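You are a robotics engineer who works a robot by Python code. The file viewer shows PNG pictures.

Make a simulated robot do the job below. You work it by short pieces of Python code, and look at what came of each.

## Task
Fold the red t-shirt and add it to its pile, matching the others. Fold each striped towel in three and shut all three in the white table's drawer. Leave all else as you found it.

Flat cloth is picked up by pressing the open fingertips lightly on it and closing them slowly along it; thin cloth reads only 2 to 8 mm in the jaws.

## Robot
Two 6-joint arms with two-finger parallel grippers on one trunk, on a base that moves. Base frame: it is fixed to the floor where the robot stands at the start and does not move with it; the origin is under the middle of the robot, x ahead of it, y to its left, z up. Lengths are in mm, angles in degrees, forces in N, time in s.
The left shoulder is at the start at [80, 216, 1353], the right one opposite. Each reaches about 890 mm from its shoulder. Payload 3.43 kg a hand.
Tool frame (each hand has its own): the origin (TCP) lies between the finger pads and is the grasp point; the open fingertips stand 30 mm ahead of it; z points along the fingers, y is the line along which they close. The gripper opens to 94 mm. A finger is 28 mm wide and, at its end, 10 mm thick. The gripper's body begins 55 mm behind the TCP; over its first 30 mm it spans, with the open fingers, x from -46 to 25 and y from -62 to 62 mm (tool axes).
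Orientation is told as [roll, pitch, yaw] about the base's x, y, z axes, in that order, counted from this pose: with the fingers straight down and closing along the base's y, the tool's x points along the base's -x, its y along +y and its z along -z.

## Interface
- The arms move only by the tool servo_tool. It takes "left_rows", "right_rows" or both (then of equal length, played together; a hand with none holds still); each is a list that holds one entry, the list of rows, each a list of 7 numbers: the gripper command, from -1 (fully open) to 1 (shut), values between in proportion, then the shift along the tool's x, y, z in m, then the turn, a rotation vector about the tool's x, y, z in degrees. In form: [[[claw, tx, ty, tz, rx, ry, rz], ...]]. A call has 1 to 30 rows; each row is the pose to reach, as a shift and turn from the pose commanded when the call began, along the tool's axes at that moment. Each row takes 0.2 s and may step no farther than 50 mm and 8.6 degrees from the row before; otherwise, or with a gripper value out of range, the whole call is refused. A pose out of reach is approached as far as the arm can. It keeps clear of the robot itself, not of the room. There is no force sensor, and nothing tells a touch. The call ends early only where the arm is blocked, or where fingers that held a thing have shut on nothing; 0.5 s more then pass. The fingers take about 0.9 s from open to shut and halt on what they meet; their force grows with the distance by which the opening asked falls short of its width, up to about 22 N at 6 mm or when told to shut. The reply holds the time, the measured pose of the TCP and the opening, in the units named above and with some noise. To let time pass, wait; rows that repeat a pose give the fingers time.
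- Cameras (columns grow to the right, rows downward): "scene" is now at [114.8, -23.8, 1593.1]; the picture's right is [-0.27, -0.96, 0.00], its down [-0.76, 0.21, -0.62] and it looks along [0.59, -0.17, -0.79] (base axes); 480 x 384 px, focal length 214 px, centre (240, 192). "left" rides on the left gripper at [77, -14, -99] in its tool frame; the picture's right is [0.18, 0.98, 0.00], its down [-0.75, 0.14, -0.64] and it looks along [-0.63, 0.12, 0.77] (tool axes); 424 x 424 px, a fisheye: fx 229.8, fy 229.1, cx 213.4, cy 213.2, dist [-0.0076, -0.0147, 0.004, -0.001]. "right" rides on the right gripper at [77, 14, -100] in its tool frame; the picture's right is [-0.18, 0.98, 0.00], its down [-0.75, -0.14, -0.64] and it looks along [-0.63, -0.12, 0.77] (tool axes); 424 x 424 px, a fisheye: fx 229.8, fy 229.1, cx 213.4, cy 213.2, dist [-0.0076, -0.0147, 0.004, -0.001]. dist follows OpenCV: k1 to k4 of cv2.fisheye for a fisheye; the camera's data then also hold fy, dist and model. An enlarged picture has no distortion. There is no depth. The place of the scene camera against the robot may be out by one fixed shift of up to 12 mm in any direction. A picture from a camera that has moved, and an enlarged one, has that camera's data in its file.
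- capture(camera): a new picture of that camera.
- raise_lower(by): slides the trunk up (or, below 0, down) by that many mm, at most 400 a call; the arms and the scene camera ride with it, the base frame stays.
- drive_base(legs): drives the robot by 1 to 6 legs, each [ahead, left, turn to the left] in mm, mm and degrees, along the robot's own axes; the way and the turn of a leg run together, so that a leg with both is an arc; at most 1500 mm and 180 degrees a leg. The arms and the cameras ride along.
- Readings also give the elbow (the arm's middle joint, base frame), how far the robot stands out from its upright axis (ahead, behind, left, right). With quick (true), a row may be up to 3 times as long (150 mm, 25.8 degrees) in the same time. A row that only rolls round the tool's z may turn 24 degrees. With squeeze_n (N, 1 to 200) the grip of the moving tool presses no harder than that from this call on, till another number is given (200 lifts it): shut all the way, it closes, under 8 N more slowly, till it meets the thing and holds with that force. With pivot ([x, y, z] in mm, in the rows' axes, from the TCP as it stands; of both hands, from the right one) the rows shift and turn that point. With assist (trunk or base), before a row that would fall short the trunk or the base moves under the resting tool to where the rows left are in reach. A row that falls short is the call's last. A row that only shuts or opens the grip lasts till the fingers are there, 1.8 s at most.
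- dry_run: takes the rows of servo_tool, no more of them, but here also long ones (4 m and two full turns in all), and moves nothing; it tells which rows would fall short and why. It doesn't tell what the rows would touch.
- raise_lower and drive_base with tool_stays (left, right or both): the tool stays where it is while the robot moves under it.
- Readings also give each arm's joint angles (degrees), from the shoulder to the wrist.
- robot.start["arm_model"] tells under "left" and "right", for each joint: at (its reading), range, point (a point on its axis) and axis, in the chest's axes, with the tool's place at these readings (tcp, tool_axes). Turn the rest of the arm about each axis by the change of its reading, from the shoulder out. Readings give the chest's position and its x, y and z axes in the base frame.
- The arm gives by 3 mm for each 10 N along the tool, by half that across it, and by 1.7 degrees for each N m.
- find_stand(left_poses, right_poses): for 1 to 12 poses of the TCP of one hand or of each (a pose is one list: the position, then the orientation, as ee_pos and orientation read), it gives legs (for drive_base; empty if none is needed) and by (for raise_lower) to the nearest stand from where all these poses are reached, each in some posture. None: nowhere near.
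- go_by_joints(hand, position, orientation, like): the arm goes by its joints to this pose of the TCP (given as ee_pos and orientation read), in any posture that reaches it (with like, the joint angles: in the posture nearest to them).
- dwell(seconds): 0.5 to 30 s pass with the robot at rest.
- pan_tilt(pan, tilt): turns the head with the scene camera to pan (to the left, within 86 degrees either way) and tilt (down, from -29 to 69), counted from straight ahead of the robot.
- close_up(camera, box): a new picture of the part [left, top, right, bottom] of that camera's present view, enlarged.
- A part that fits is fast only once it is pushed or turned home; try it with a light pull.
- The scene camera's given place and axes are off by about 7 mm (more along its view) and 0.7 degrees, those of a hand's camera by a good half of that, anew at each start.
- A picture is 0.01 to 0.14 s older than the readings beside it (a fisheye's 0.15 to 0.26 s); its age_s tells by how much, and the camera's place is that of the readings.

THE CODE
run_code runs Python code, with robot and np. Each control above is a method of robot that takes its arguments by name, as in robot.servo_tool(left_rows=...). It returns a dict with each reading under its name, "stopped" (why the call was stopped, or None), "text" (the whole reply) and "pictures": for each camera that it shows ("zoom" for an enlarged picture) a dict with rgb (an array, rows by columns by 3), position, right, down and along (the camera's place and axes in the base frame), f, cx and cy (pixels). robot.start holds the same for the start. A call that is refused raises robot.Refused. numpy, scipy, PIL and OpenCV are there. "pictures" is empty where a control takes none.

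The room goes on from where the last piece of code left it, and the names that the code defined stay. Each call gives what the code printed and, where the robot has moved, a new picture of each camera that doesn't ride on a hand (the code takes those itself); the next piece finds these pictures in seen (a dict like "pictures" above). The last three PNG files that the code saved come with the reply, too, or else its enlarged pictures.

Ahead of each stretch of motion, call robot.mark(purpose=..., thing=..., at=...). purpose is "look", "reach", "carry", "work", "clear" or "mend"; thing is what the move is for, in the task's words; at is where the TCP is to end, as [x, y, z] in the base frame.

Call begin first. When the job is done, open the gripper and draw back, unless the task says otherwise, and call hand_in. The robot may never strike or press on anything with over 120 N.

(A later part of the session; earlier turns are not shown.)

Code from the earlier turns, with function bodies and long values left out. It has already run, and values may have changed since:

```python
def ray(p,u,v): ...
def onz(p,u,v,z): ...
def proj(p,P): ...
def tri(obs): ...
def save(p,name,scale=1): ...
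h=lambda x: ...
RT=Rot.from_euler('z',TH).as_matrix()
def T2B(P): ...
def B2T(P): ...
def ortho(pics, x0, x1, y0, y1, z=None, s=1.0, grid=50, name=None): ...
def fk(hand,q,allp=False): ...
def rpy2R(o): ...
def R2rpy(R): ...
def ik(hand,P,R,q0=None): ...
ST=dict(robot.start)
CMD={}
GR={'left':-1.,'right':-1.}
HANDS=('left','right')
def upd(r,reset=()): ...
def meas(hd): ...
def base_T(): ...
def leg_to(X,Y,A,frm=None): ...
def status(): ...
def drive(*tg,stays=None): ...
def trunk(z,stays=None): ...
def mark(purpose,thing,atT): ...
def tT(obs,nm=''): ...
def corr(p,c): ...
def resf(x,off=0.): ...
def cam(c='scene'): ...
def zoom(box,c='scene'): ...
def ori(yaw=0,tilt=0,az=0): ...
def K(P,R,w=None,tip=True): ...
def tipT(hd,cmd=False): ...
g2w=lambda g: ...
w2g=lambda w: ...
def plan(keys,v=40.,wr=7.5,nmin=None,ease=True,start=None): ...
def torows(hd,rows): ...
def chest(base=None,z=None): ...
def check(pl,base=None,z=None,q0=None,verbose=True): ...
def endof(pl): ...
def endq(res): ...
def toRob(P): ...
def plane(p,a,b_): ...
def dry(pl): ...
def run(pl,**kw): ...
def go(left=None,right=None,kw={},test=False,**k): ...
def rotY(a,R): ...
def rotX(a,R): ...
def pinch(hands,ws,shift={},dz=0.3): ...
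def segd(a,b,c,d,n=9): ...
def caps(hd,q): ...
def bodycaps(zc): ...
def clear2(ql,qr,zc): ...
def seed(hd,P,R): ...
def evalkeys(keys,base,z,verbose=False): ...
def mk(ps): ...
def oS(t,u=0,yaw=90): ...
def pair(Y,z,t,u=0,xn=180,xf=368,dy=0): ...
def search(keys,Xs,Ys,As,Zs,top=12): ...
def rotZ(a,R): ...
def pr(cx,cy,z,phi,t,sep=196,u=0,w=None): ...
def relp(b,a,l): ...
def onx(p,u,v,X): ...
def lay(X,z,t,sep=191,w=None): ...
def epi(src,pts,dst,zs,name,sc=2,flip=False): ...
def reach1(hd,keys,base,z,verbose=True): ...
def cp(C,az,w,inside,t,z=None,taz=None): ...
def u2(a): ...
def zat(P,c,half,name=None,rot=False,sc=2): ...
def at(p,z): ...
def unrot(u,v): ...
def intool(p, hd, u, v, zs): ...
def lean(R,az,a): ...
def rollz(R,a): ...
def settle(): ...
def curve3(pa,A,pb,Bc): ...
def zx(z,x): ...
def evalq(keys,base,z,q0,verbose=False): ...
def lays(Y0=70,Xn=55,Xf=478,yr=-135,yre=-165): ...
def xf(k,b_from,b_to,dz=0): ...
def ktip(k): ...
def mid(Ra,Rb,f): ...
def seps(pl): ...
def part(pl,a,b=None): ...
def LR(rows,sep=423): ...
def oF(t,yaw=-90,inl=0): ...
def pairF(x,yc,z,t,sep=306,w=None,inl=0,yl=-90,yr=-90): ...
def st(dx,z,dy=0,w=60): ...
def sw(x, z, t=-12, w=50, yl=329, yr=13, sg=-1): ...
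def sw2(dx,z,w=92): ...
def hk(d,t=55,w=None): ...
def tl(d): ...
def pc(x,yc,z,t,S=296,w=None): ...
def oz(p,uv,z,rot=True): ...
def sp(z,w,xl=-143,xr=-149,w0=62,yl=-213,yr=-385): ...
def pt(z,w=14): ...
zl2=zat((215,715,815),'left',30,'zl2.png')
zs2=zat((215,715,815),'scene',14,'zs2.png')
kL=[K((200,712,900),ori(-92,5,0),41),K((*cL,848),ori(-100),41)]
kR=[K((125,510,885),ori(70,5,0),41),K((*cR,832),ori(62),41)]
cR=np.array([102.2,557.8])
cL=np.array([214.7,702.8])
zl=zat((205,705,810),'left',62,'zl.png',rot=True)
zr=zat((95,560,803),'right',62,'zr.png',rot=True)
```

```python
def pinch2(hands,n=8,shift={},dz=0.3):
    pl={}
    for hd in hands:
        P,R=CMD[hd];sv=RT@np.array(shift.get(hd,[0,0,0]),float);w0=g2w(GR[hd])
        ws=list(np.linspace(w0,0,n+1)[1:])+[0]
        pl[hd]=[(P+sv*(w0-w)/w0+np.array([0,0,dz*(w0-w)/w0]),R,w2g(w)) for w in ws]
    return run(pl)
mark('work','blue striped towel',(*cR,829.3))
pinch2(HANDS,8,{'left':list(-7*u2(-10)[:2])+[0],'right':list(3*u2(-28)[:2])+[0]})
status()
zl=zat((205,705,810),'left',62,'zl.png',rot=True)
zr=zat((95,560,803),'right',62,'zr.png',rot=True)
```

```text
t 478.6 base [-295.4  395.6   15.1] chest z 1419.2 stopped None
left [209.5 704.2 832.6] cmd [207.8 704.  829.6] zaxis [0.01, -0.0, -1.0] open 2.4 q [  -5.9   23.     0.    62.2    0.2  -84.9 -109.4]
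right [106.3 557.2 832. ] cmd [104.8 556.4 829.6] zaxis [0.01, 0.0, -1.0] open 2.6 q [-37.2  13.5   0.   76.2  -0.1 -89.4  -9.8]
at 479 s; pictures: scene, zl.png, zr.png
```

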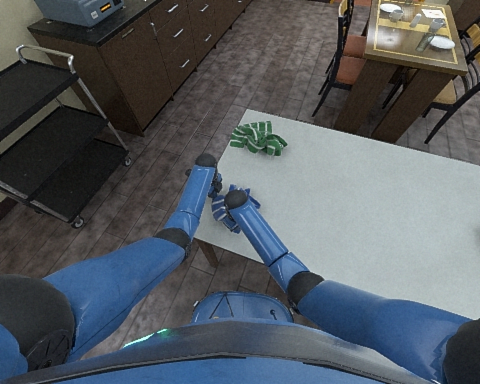

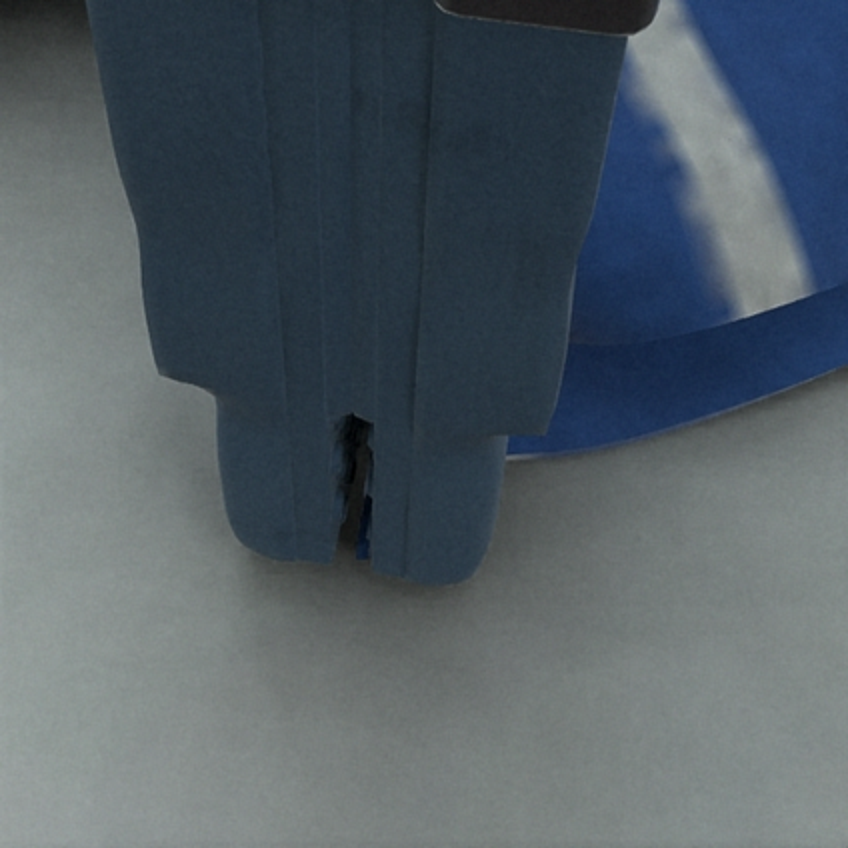

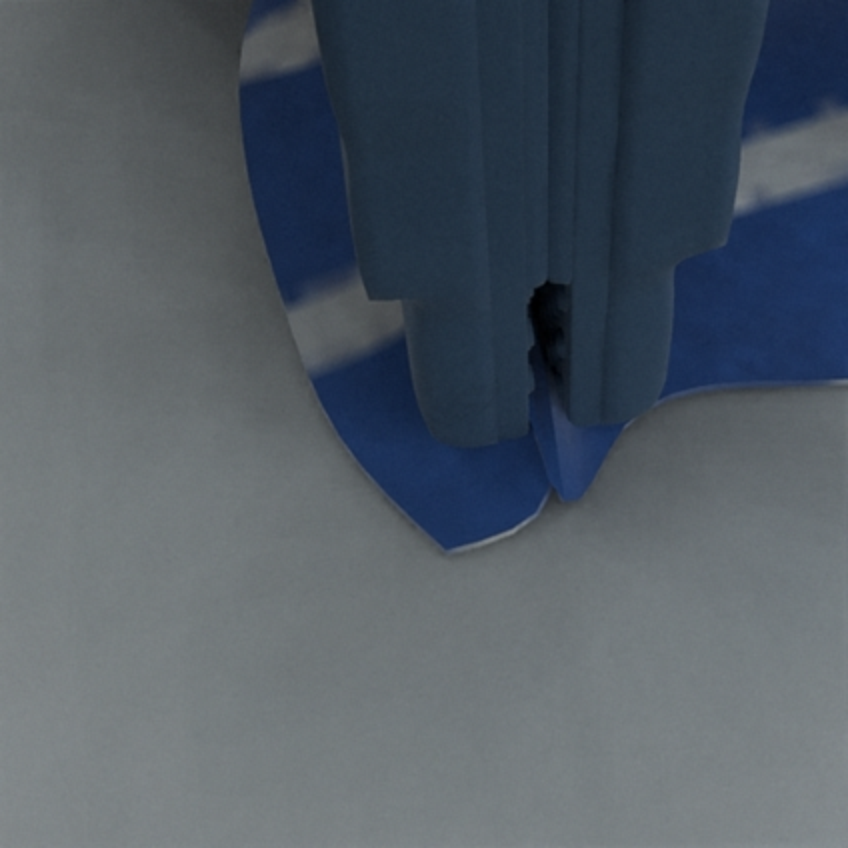

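```python
b0=(0,0,0);bN=base_T()
def hang(b,x,z,t,S=298,w=None):
    l,r=pc(x,0,z,t,S,w); return xf(l,b0,b),xf(r,b0,b)
q0={hd:ST[hd+'_joint angles'] for hd in HANDS}
for x,z,t in [(520,1210,50),(540,1215,50),(560,1215,45),(520,1215,58)]:
    ks=mk([hang(bN,520,1000,15),hang(bN,x,z,t)])
    print(x,z,t);evalq(ks,bN,1419,q0,True)
YC=-362
seq=[pc(-385,YC,1130,50,298),pc(-300,YC,1120,45,298),pc(-230,YC,1080,35,298),pc(-240,YC,900,15,298),pc(-185,YC,775,0,298),pc(-230,YC,720,-10,298),pc(-285,YC,675,-15,298),pc(-300,YC,830,20,298),pc(-430,YC,800,60,298),pc(-385,YC,760,65,298),pc(-340,YC,820,35,298),pc(-260,YC,780,0,298),pc(-205,YC,690,-15,298)]
qq={'left':[-5,5,0,110,0,-100,-95],'right':[5,5,0,110,0,-100,-85]}
for bx,tz in [(-830,1400),(-830,1330),(-800,1270),(-830,1250)]:
    print(bx,tz);evalq(mk(seq),(bx,YC,0),tz,qq,True)
```

```text
520 1210 50
0 err 0.0 arms 194 body 89 margin 4 [ -10.    11.1  114.8   -2.8 -111.1  -81.3] [  -9.9   11.1  114.8   -2.7 -111.1  -81.4]
1 err 0.0 arms 194 body 94 margin 1 [ -14.4   13.9  145.6  -11.7 -110.1  -84.7] [ -14.3   13.9  145.6  -11.6 -110.1  -84.7]
540 1215 50
0 err 0.0 arms 194 body 89 margin 4 [ -10.    11.1  114.8   -2.8 -111.1  -81.3] [  -9.9   11.1  114.8   -2.7 -111.1  -81.4]
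1 err 0.0 arms 194 body 108 margin 5 [ -13.4   16.7  142.3  -10.9 -109.5  -85. ] [ -13.3   16.7  142.3  -10.8 -109.5  -85. ]
560 1215 45
0 err 0.0 arms 194 body 89 margin 4 [ -10.    11.1  114.8   -2.8 -111.1  -81.3] [  -9.9   11.1  114.8   -2.7 -111.1  -81.4]
1 err 0.0 arms 194 body 138 margin 1 [ -12.    22.4  136.5   -9.3 -114.2  -85.3] [ -12.    22.4  136.5   -9.2 -114.3  -85.3]
520 1215 58
0 err 0.0 arms 194 body 89 margin 4 [ -10.    11.1  114.8   -2.8 -111.1  -81.3] [  -9.9   11.1  114.8   -2.7 -111.1  -81.4]
1 err 4.7 arms 190 body 70 margin 0 [-15.8   8.4 147.  -13.9 -98.6 -83.5] [-15.7   8.4 147.  -13.8 -98.7 -83.5]
-830 1400
0 err 34.0 arms 150 body 45 margin 0 [-24.   -2.8 147.  -22.8 -99.7 -76.8] [-23.9  -2.8 147.  -22.7 -99.7 -76.8]
1 err 0.0 arms 194 body 67 margin 9 [ -13.2    7.1  138.4   -9.5 -101.2  -82.4] [ -13.2    7.1  138.4   -9.4 -101.2  -82.5]
2 err 0.0 arms 194 body 116 margin 13 [  -9.8   17.9  118.8   -5.8 -102.   -83.1] [  -9.8   17.9  118.8   -5.7 -102.1  -83.2]
3 err 0.0 arms 194 body 114 margin 22 [ -8.5  16.9  91.   -2.2 -93.1 -82. ] [ -8.4  16.9  91.   -2.2 -93.1 -82. ]
4 err 4.4 arms 195 body 263 margin -1 [ -6.7  49.5  12.5  -0.  -61.  -83.3] [ -6.7  49.5  12.5   0.  -61.  -83.3]
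5 err 26.5 arms 199 body 255 margin -1 [ -6.8  44.8  12.4   1.3 -61.  -83.8] [ -6.8  44.7  12.5   1.3 -61.1 -83.8]
6 err 30.8 arms 200 body 231 margin -1 [ -7.3  39.8  12.6   2.  -60.2 -83.7] [ -7.3  39.8  12.5   2.  -60.1 -83.8]
7 err 0.0 arms 194 body 59 margin 36 [-10.2   3.   95.5  -3.6 -78.8 -79.7] [-10.2   3.1  95.5  -3.5 -78.8 -79.7]
8 err 0.0 arms 194 body 37 margin 42 [-29.7 -29.8  98.5 -65.8 -28.1 -11. ] [-29.7 -29.8  98.5 -65.8 -28.  -11.1]
9 err 0.0 arms 194 body 33 margin 33 [-23.6 -20.5  81.  -96.3 -21.4  17.2] [-23.6 -20.5  81.  -96.4 -21.4  17.3]
10 err 0.0 arms 194 body 44 margin 43 [-13.6 -11.4 103.5  -9.1 -58.2 -73.9] [-13.6 -11.4 103.5  -9.1 -58.2 -74. ]
11 err 0.0 arms 194 body 152 margin 22 [ -7.8  24.3  59.7  -0.  -84.  -82.2] [ -7.7  24.3  59.7   0.  -84.  -82.3]
12 err 66.3 arms 206 body 251 margin -1 [ -6.4  43.6  12.5   1.7 -56.2 -84.4] [ -6.4  43.6  12.5   1.7 -56.2 -84.4]
-830 1330
0 err 54.6 arms 103 body 53 margin 0 [ -27.2   12.6  147.   -32.  -115.   -84.1] [ -27.2   12.6  147.   -32.  -115.   -84.1]
1 err 2.1 arms 194 body 100 margin 0 [ -13.3   18.2  142.   -10.4 -115.   -85.1] [ -13.2   18.2  142.   -10.4 -115.   -85.1]
2 err 0.0 arms 194 body 146 margin 1 [  -9.8   26.2  122.2   -6.1 -113.7  -84.4] [  -9.8   26.2  122.2   -6.1 -113.7  -84.4]
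3 err 0.0 arms 194 body 118 margin 10 [  -8.5   20.2   99.3   -2.3 -104.6  -82.4] [  -8.4   20.2   99.3   -2.2 -104.6  -82.4]
4 err 0.0 arms 194 body 214 margin 16 [ -6.7  38.6  47.1  -0.  -85.8 -83.3] [ -6.7  38.6  47.1   0.  -85.8 -83.3]
5 err 0.0 arms 194 body 242 margin 5 [ -6.8  44.7  24.5   1.2 -79.1 -83.5] [ -6.8  44.7  24.5   1.2 -79.1 -83.6]
6 err 0.0 arms 194 body 223 margin 4 [ -7.2  40.7  22.1   1.9 -77.7 -83.4] [ -7.2  40.8  22.    1.9 -77.7 -83.4]
7 err 0.0 arms 194 body 55 margin 24 [-10.2   4.6 106.3  -3.5 -91.2 -80.4] [-10.2   4.6 106.3  -3.5 -91.2 -80.5]
8 err 0.0 arms 194 body 32 margin 33 [-29.7 -34.  114.  -49.9 -34.2 -29.6] [-29.7 -34.  114.  -49.8 -34.1 -29.7]
9 err 0.0 arms 194 body 23 margin 42 [-23.6 -26.1  98.9 -66.4 -23.4 -15. ] [-23.6 -26.1  98.9 -66.4 -23.3 -15. ]
10 err 0.0 arms 194 body 31 margin 31 [-13.6 -11.1 115.8  -8.2 -70.7 -76. ] [-13.6 -11.1 115.8  -8.2 -70.7 -76.1]
11 err 0.0 arms 194 body 133 margin 18 [ -7.8  22.9  74.5  -0.  -97.4 -82.2] [ -7.7  22.9  74.5   0.  -97.4 -82.3]
12 err 35.6 arms 201 body 262 margin -1 [ -6.3  49.   12.5   1.6 -67.9 -84.3] [ -6.3  49.   12.5   1.6 -67.9 -84.3]
-800 1270
0 err 89.2 arms -5 body 42 margin 0 [ -40.7   19.   147.   -58.  -115.   -90.3] [ -40.7   19.   147.   -58.  -115.   -90.3]
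1 err 36.9 arms 177 body 95 margin 0 [ -17.3   20.8  147.   -17.5 -115.   -87.1] [ -17.2   20.8  147.   -17.4 -115.   -87.1]
2 err 28.6 arms 193 body 133 margin 0 [ -11.1   26.2  131.9   -8.1 -115.   -85.3] [ -11.    26.2  131.9   -8.  -115.   -85.3]
3 err 4.9 arms 194 body 105 margin 0 [  -9.1   19.8  111.4   -2.6 -115.   -82.4] [  -9.    19.8  111.4   -2.6 -115.   -82.4]
4 err 0.0 arms 194 body 167 margin 13 [  -7.1   31.5   70.4   -0.  -101.9  -82.9] [  -7.1   31.5   70.4    0.  -101.9  -82.9]
5 err 0.0 arms 194 body 162 margin 13 [  -7.2   30.6   61.4    1.3 -101.9  -82.7] [  -7.1   30.6   61.3    1.3 -101.9  -82.7]
6 err 0.0 arms 194 body 132 margin 13 [  -7.7   24.8   62.     2.  -101.6  -82.2] [  -7.6   24.8   62.     2.  -101.6  -82.2]
7 err 0.0 arms 194 body 46 margin 12 [ -11.1    3.5  119.1   -3.9 -102.9  -80.4] [ -11.1    3.5  119.1   -3.9 -103.   -80.4]
8 err 0.0 arms 194 body 27 margin 19 [-37.6 -40.3 127.5 -48.5 -44.8 -30.2] [-37.5 -40.3 127.5 -48.5 -44.7 -30.3]
9 err 0.0 arms 194 body 25 margin 33 [-28.6 -33.3 114.  -56.3 -31.4 -25. ] [-28.5 -33.3 114.  -56.3 -31.3 -25. ]
10 err 0.0 arms 194 body 14 margin 18 [-15.2 -13.4 128.9  -8.8 -81.6 -76.1] [-15.2 -13.4 128.9  -8.7 -81.6 -76.2]
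11 err 0.0 arms 194 body 104 margin 5 [  -8.3   19.2   91.    -0.  -110.2  -81.7] [  -8.2   19.2   91.     0.  -110.2  -81.8]
12 err 0.0 arms 194 body 239 margin 6 [ -6.6  46.3  26.3   1.7 -87.6 -83.7] [ -6.6  46.4  26.3   1.7 -87.5 -83.7]
-830 1250
0 err 76.4 arms 42 body 70 margin 0 [ -34.1   23.2  147.   -48.6 -115.   -92.4] [ -34.    23.2  147.   -48.6 -115.   -92.4]
1 err 35.2 arms 190 body 116 margin 0 [ -14.5   24.9  145.2  -13.5 -115.   -87.5] [ -14.4   24.9  145.2  -13.4 -115.   -87.5]
2 err 28.2 arms 193 body 160 margin 0 [ -10.2   32.   126.    -7.5 -115.   -85.7] [ -10.2   32.   126.    -7.4 -115.   -85.7]
3 err 6.7 arms 194 body 129 margin 0 [  -8.5   25.3  106.5   -2.5 -115.   -82.9] [  -8.4   25.3  106.5   -2.5 -115.   -83. ]
4 err 0.0 arms 194 body 194 margin 14 [  -6.7   37.6   63.4   -0.  -101.   -83.3] [  -6.7   37.6   63.4    0.  -101.   -83.3]
5 err 0.0 arms 194 body 190 margin 14 [  -6.8   36.8   54.3    1.2 -101.   -83.1] [  -6.8   36.8   54.3    1.2 -101.   -83.1]
6 err 0.0 arms 194 body 157 margin 13 [  -7.2   30.4   56.5    1.9 -101.7  -82.6] [  -7.2   30.4   56.5    1.9 -101.7  -82.7]
7 err 0.0 arms 194 body 58 margin 10 [ -10.2    9.2  115.9   -3.6 -105.4  -81.3] [ -10.2    9.2  115.9   -3.6 -105.4  -81.4]
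8 err 0.0 arms 194 body 29 margin 17 [-29.7 -36.3 129.6 -38.4 -43.8 -44.3] [-29.7 -36.3 129.6 -38.3 -43.7 -44.4]
9 err 0.0 arms 194 body 16 margin 31 [-23.7 -29.8 116.  -44.8 -31.1 -39.2] [-23.6 -29.8 116.  -44.7 -31.  -39.2]
10 err 0.0 arms 194 body 29 margin 20 [-13.6  -7.4 127.4  -7.8 -85.7 -78.2] [-13.6  -7.4 127.4  -7.8 -85.7 -78.2]
11 err 0.0 arms 194 body 128 margin 4 [  -7.8   24.7   86.2   -0.  -110.9  -82.2] [  -7.7   24.7   86.2    0.  -110.9  -82.3]
12 err 7.1 arms 195 body 267 margin -1 [ -6.3  55.3  12.5   1.6 -81.  -84.1] [ -6.3  55.3  12.5   1.6 -81.  -84.2]
at 479 s; pictures: none, as the robot has not moved
```

```python
k1=(K((200,703,880),ori(-95,3,15)),K((125,525,880),ori(72,3,15)))
k2=hang(bN,525,1020,20,280);k3=hang(bN,550,1212,48,298)
ks=mk([k1,k2,k3])
pl=plan(ks,v=[22,34,36]);print(seps(pl))
mark('carry','blue striped towel',ktip(k3[1]) if False else B2T(k3[1][0]))
go(**ks,v=[22,34,36])
status()
p=cam('scene');save(p,'s.png',2)
zl=zat(tipT('left')+[0,0,-40],'left',130,'zl.png',rot=True)
zr=zat(tipT('right')+[0,0,-40],'right',130,'zr.png',rot=True)
```

```text
[181. 183. 186. 190. 196. 204. 216. 233. 252. 269. 279. 282. 285. 289.
 292. 296. 298.]
t 482.4 base [-295.4  395.6   15.1] chest z 1419.1 stopped None
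left [ 177.4  677.4 1231.7] cmd [ 175.4  676.7 1232.1] zaxis [0.72, 0.19, -0.67] open 2.1 q [ -12.9   18.9    0.   139.4   -9.9 -110.9  -85. ]
right [ 254.9  390.3 1231. ] cmd [ 252.9  389.  1232.1] zaxis [0.72, 0.19, -0.67] open 2.6 q [ -12.4   18.7    0.   139.5   -9.9 -110.7  -85.3]
at 484 s; pictures: scene, s.png, zl.png, zr.png
```

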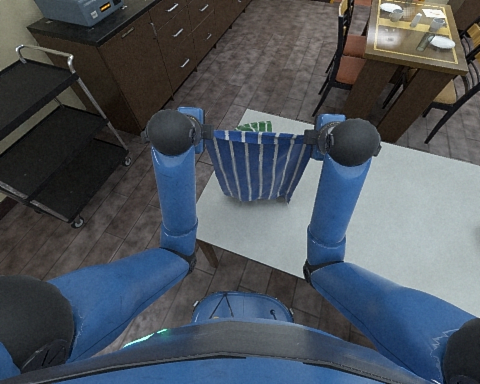

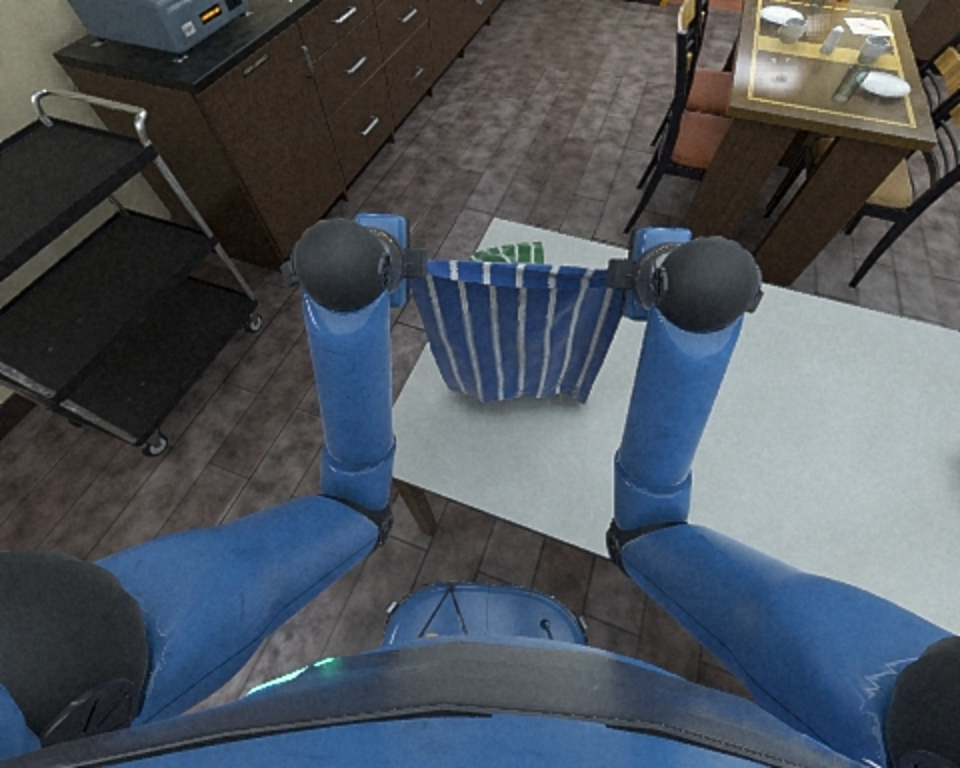

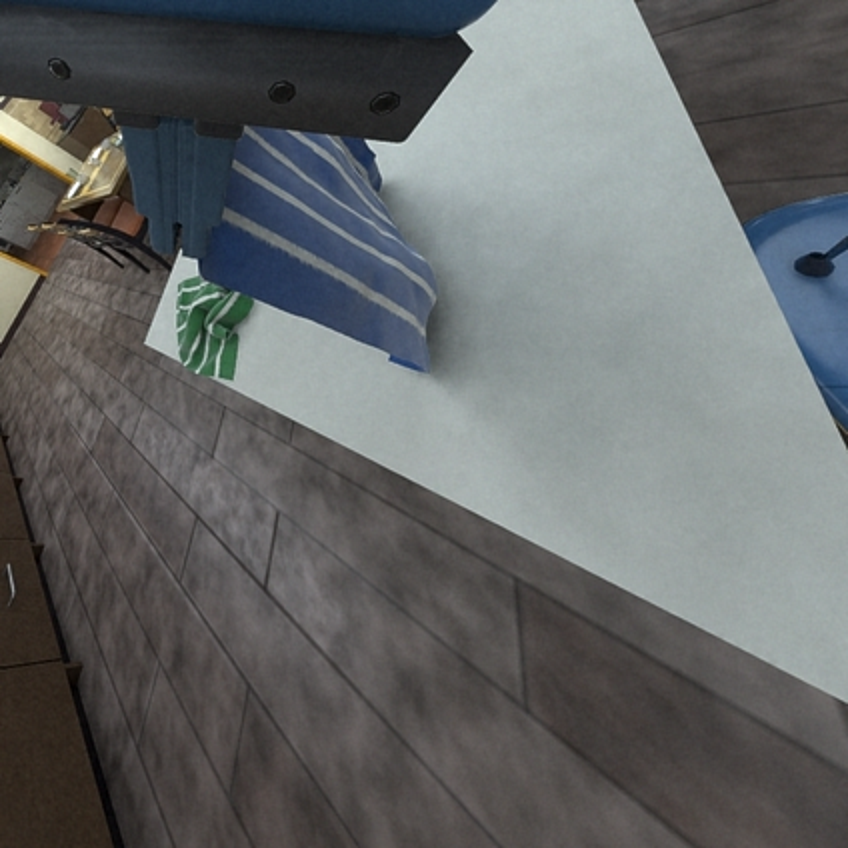

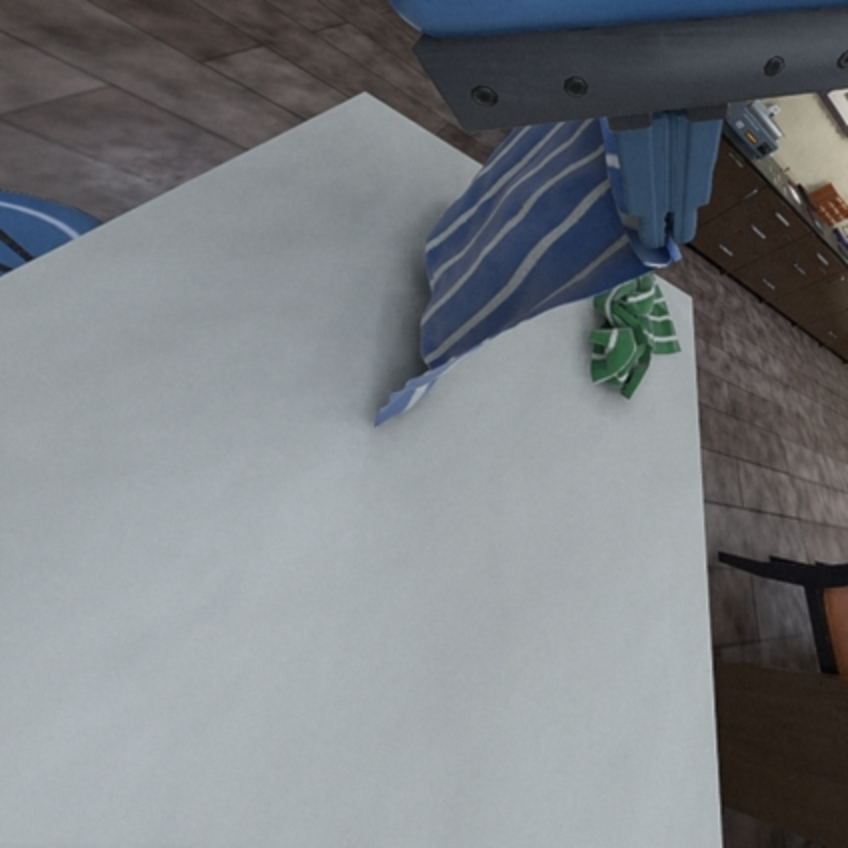

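```python
z1=zat((240,540,1050),'scene',68,'zs.png')
zl=zat(tipT('left')+[0,0,-5],'left',45,'zl.png',rot=True)
zr=zat(tipT('right')+[0,0,-5],'right',45,'zr.png',rot=True)
```

```text
at 484 s; pictures: zs.png, zl.png, zr.png
```

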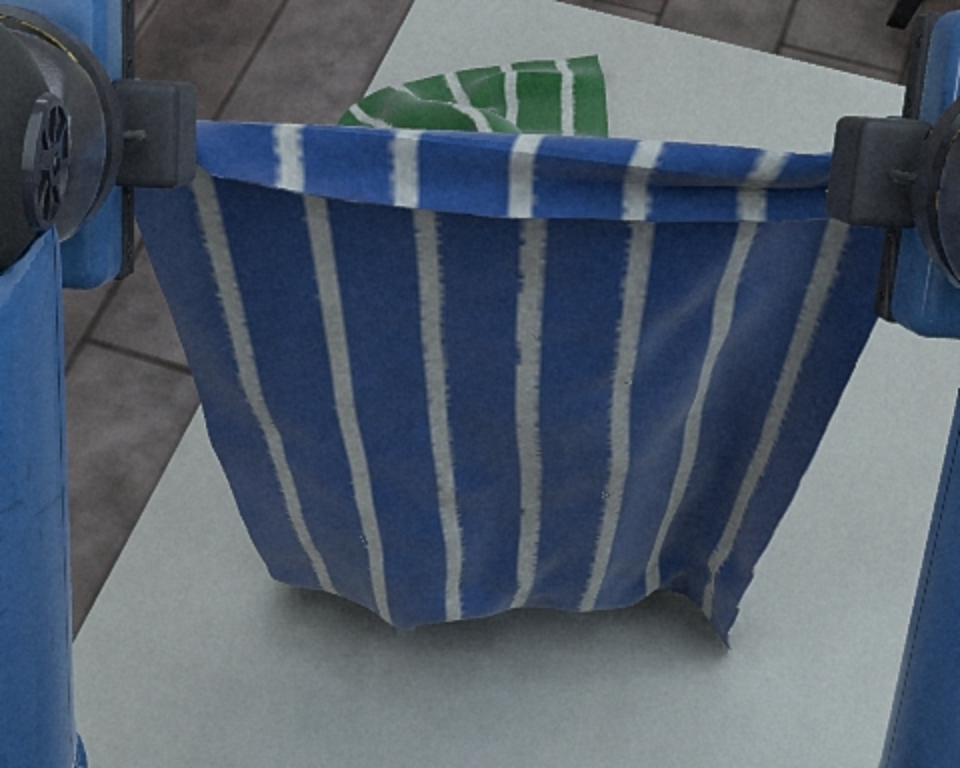

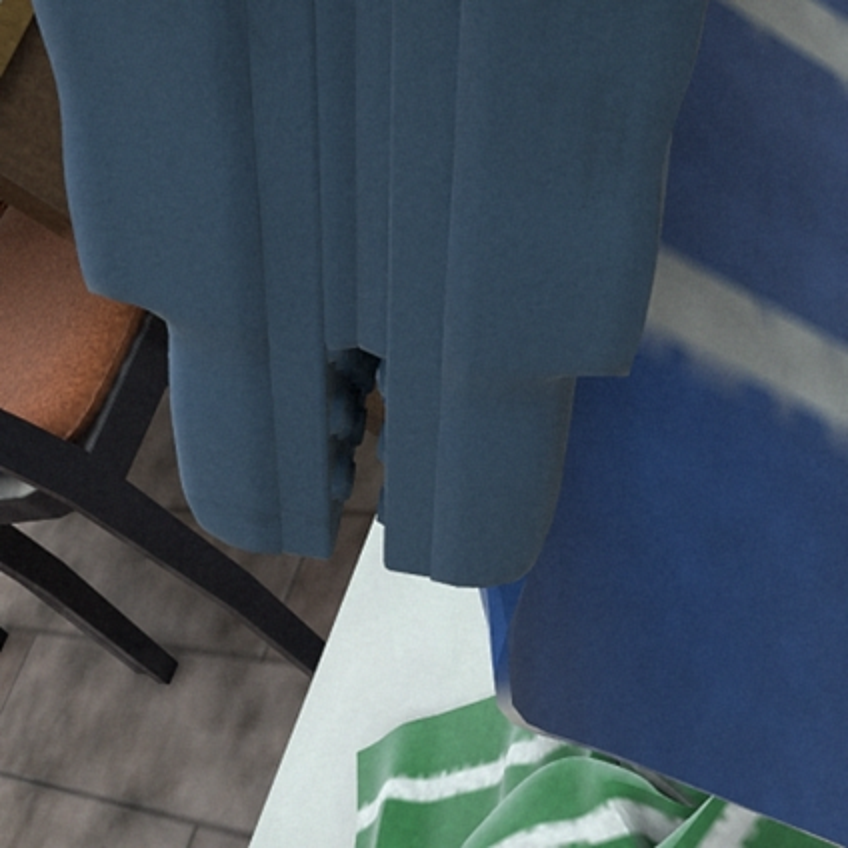

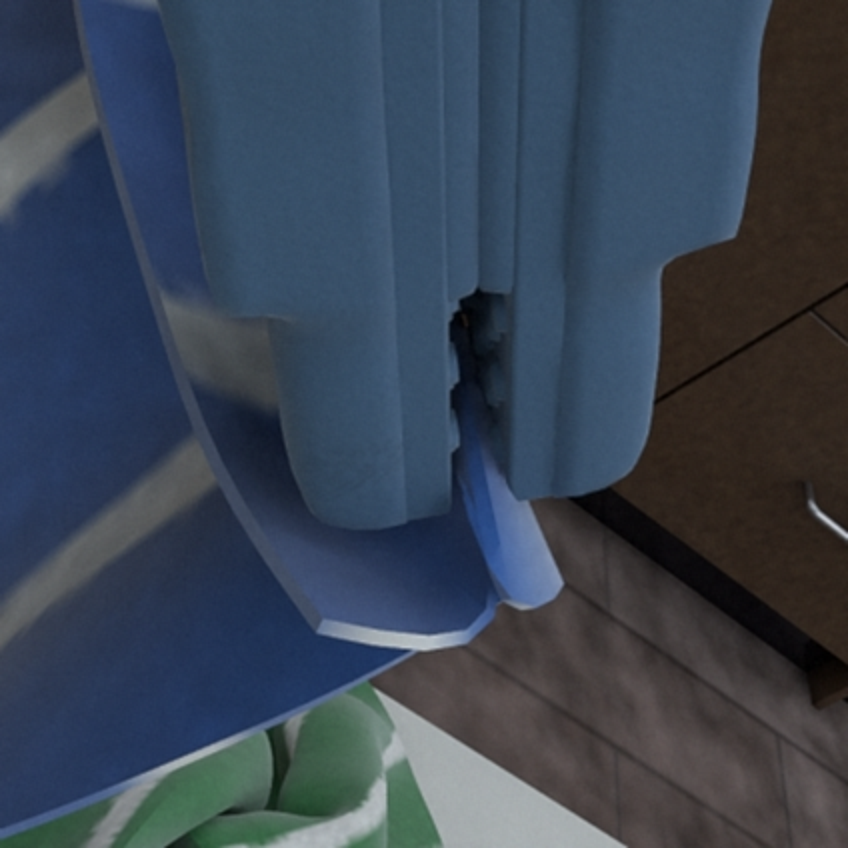

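```python
for hd in HANDS: print(hd,proj(z1,T2B(tipT(hd)))*2)
zs=zat(tipT('left'),'scene',22,'zs.png')
zl=zat(tipT('left')+[0,0,-25],'left',80,'zl.png',rot=True)
print(proj(zs,T2B(tipT('left')))*2)
r=robot.dry_run(left_rows=[[[1,0,0,0,0,0,0]]]);print(r['text'][:300])
```

```text
left [[125.8 113.8]]
right [[900.9 156.8]]
[[463.2 362.7]]
every row is in reach
at 484 s; pictures: scene, zs.png, zl.png
```

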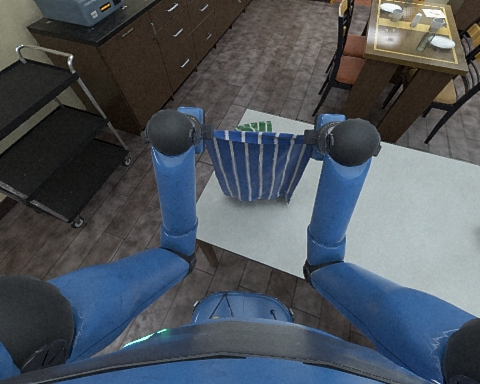

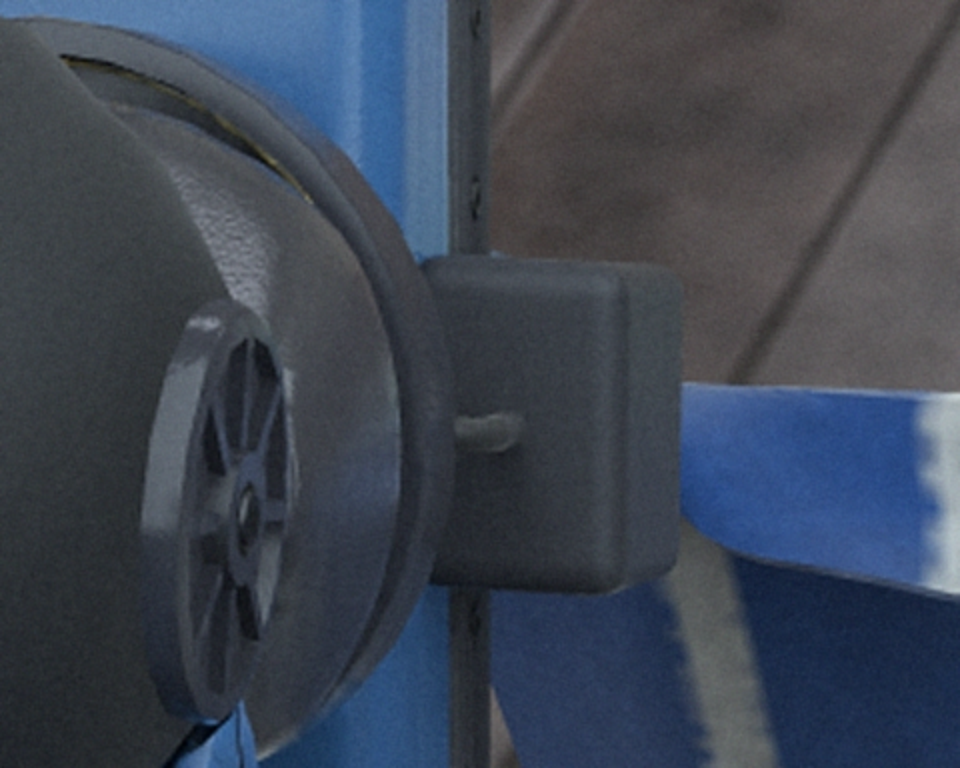

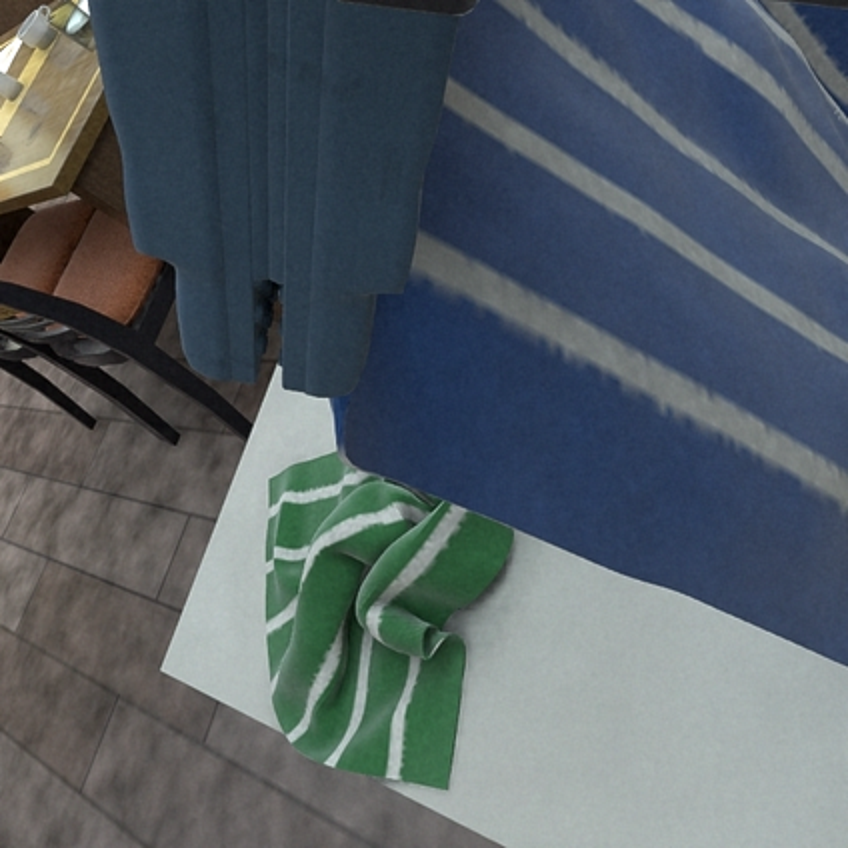

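```python
mark('carry','blue striped towel',(-472,-511,1232))
r=drive((-700,100,0),(-1000,-362,0))
status()
p=cam('scene');save(p,'s.png',2)
z1=zat((-400,-362,900),'scene',85,'zs.png')
```

```text
t 490.6 base [-996.7 -354.8   -0.9] chest z 1419.1 stopped None
left [-466.3 -216.  1232.3] cmd [-466.3 -216.  1232.3] zaxis [0.74, -0.01, -0.67] open 1.9 q [ -12.9   18.9    0.   139.4   -9.9 -111.   -85. ]
right [-470.4 -513.6 1230.8] cmd [-470.4 -513.6 1230.8] zaxis [0.74, -0.01, -0.67] open 2.6 q [ -12.4   18.6    0.   139.6   -9.9 -110.7  -85.3]
at 491 s; pictures: scene, s.png, zs.png
```

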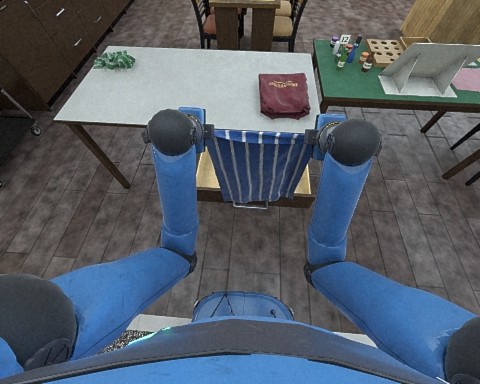

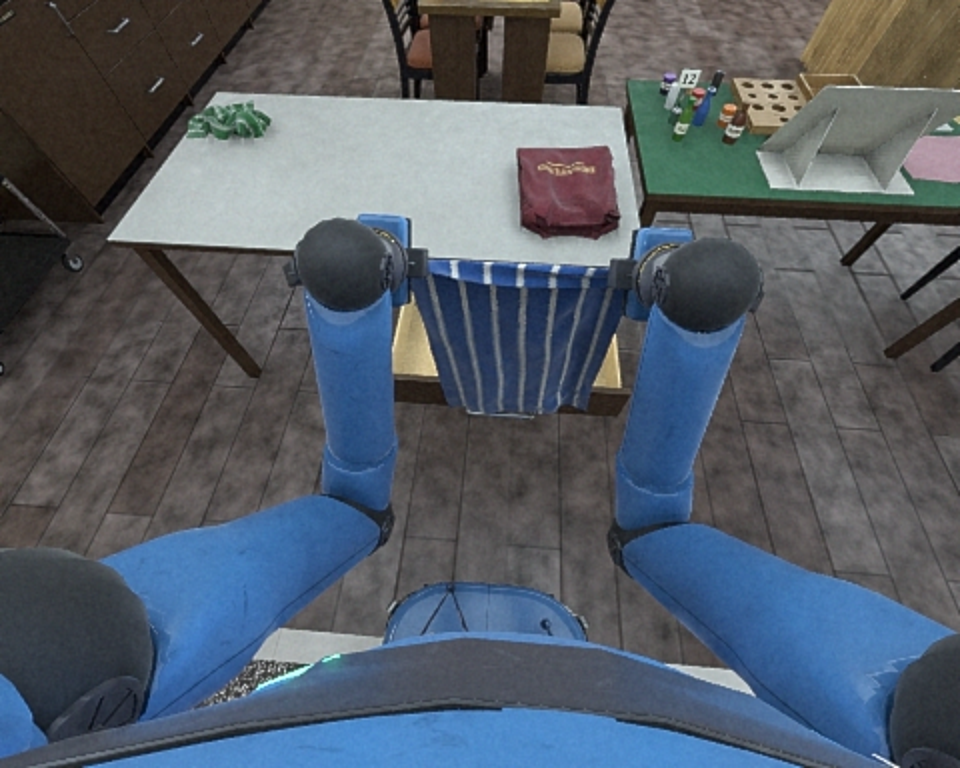

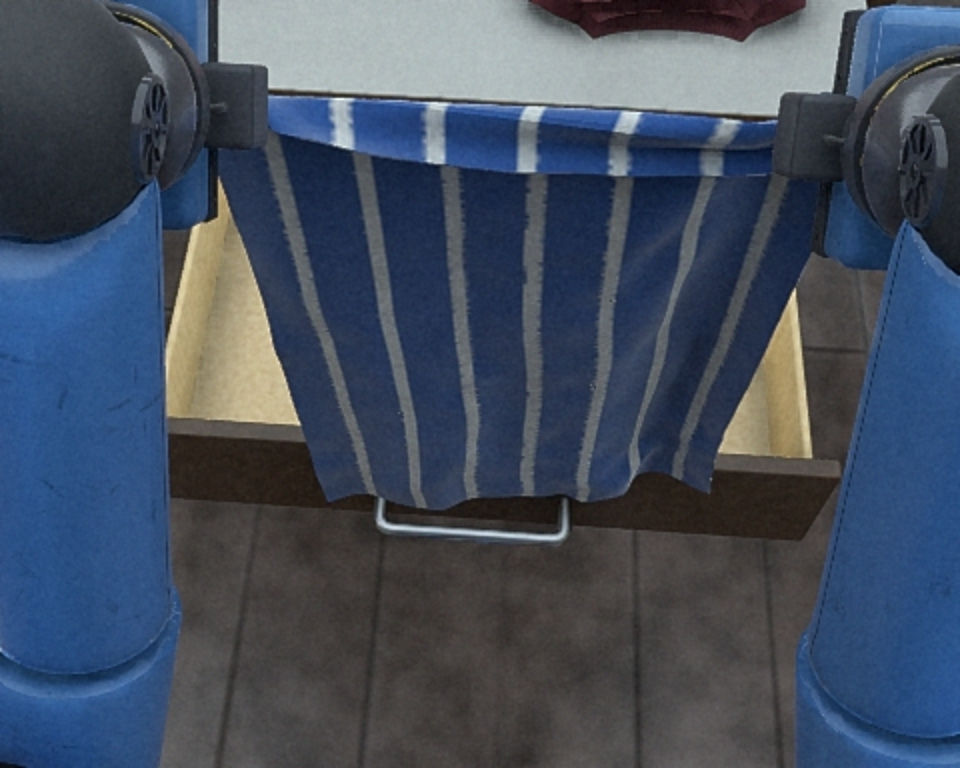

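```python
zl=zat((-430,-230,780),'left',55,'zl.png',rot=True)
zr=zat((-430,-500,780),'right',55,'zr.png',rot=True)
zs=zat((-430,-365,780),'scene',60,'zs.png')
```

```text
at 493 s; pictures: zl.png, zr.png, zs.png
```

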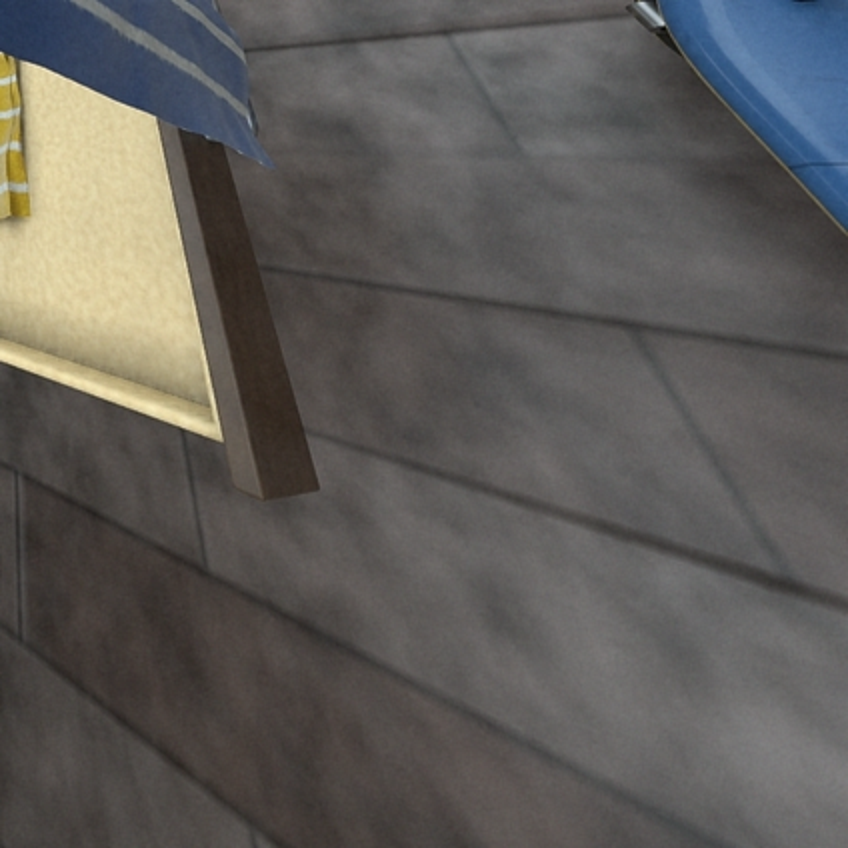

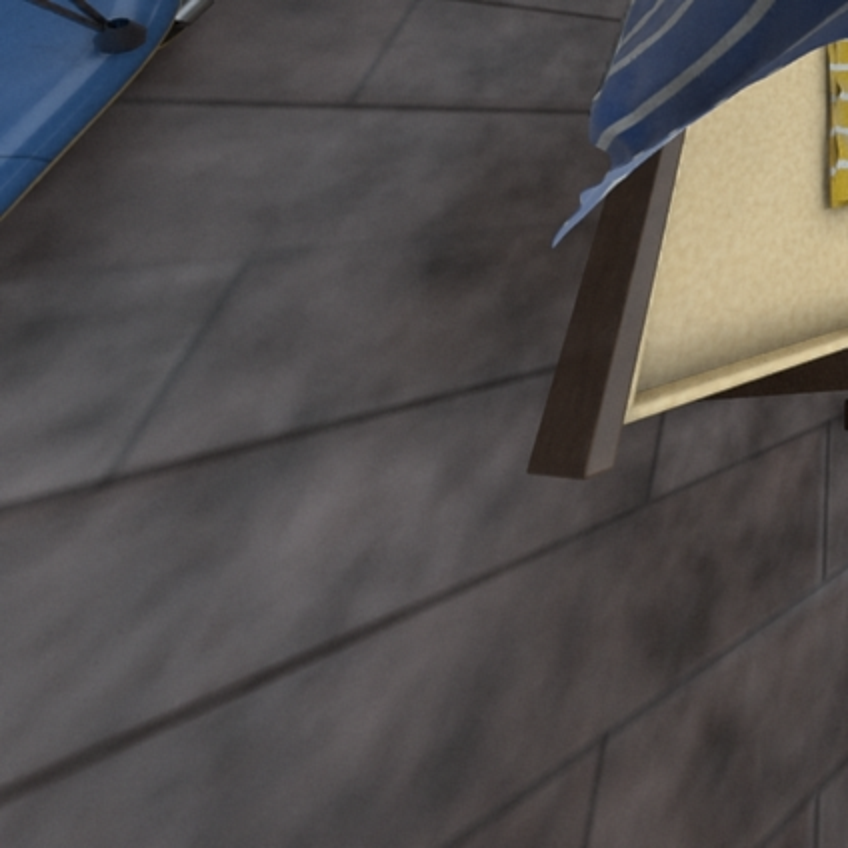

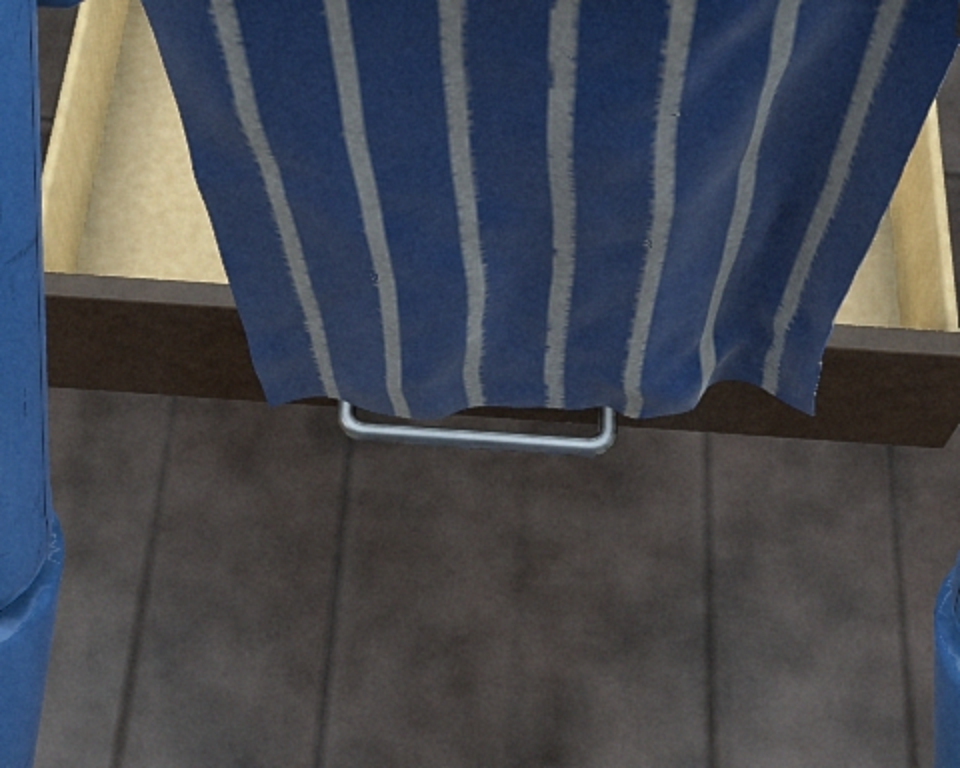

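```python
tT([(zl,*unrot(272,167)),(zs,270,405)],'BL')
tT([(zr,*unrot(553,247)),(zs,815,415)],'BR')
print('left panel',[oz(zl,uv,767) for uv in [(234,484),(263,499),(158,120),(180,130)]])
print('right panel',[oz(zr,uv,767) for uv in [(612,466),(585,478),(685,130),(662,150)]])
print('scene panel',[oz(zs,uv,767,False) for uv in [(50,272),(50,295),(955,332),(955,356)]])
print('yellow',oz(zl,(30,216),670),oz(zl,(18,60),670),oz(zr,(830,207),670),oz(zr,(827,45),670))
print('inner corner',oz(zl,(212,408),750),oz(zr,(634,400),750))
print(tipT('left'),tipT('right'),ST['left_opening'])
```

```text
BL [-437.5 -242.6  764.7] [1.4 1.4]
BR [-445.  -541.9  800.7] [0.4 0.4]
left panel [array([-358.9,  -68.1,  767. ]), array([-373.7,  -66.6,  767. ]), array([-362.5, -278.5,  767. ]), array([-378.9, -269.9,  767. ])]
right panel [array([-369.7, -659.6,  767. ]), array([-383.9, -660. ,  767. ]), array([-365.8, -465.6,  767. ]), array([-381.2, -480.9,  767. ])]
scene panel [array([-359.8, -102.7,  767. ]), array([-375.6, -105.3,  767. ]), array([-367.8, -633.8,  767. ]), array([-383.8, -632.2,  767. ])]
yellow [-163.7 -207.4  670. ] [-158.9 -389.3  670. ] [-149.4 -529.1  670. ] [-160.9 -334.2  670. ]
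inner corner [-349.3  -98.4  750. ] [-358.1 -633.6  750. ]
[-444.1 -216.4 1212.1] [-448.1 -513.9 1210.7] 1.9
at 493 s; pictures: none, as the robot has not moved
```

```python
bD=(-354.,-366.,-1.0)
def D2T(p):
    a=np.radians(bD[2]);return np.array([bD[0]+np.cos(a)*p[0]-np.sin(a)*p[1],bD[1]+np.sin(a)*p[0]+np.cos(a)*p[1],p[2]])
def T2D(p):
    a=np.radians(bD[2]);d=np.array(p[:2])-bD[:2];return np.array([np.cos(a)*d[0]+np.sin(a)*d[1],-np.sin(a)*d[0]+np.cos(a)*d[1],p[2]])
def kD(hd,x,y,z,t,w=None):
    return xf(K((x,y,z),oF(t,-90 if hd=='left' else 90),w),b0,bD)
print(T2D(tipT('left')),T2D(tipT('right')))
mark('carry','blue striped towel',(-303,-516,1124))
go(left=[kD('left',-95,147,1212,48)],right=[kD('right',-95,-148,1184,45)],v=16)
trunk(1339)
r=drive((-832,-357.5,-1.0))
status();print(T2D(tipT('left')),T2D(tipT('right')))
zl=zat(D2T((-20,150,770)),'left',70,'zl.png',rot=True)
zr=zat(D2T((-20,-150,770)),'right',70,'zr.png',rot=True)
zs=zat(D2T((0,0,790)),'scene',75,'zs.png')
```

```text
[ -92.7  148.  1212.1] [ -91.5 -149.5 1210.7]
t 498.6 base [-831.2 -358.4   -1.2] chest z 1339.0 stopped None
left [-298.7 -218.7 1150.3] cmd [-298.7 -218.7 1150.3] zaxis [0.74, -0.01, -0.67] open 1.9 q [ -13.3   18.7    0.   139.8  -10.3 -111.2  -84.9]
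right [-303.3 -513.8 1124.8] cmd [-303.3 -513.8 1124.8] zaxis [0.7, -0.01, -0.71] open 2.6 q [ -12.5   16.2    0.   138.1   -9.5 -109.9  -84.1]
[  74.8  148.2 1130.1] [  74.4 -146.9 1103.5]
at 500 s; pictures: scene, zl.png, zr.png, zs.png
```

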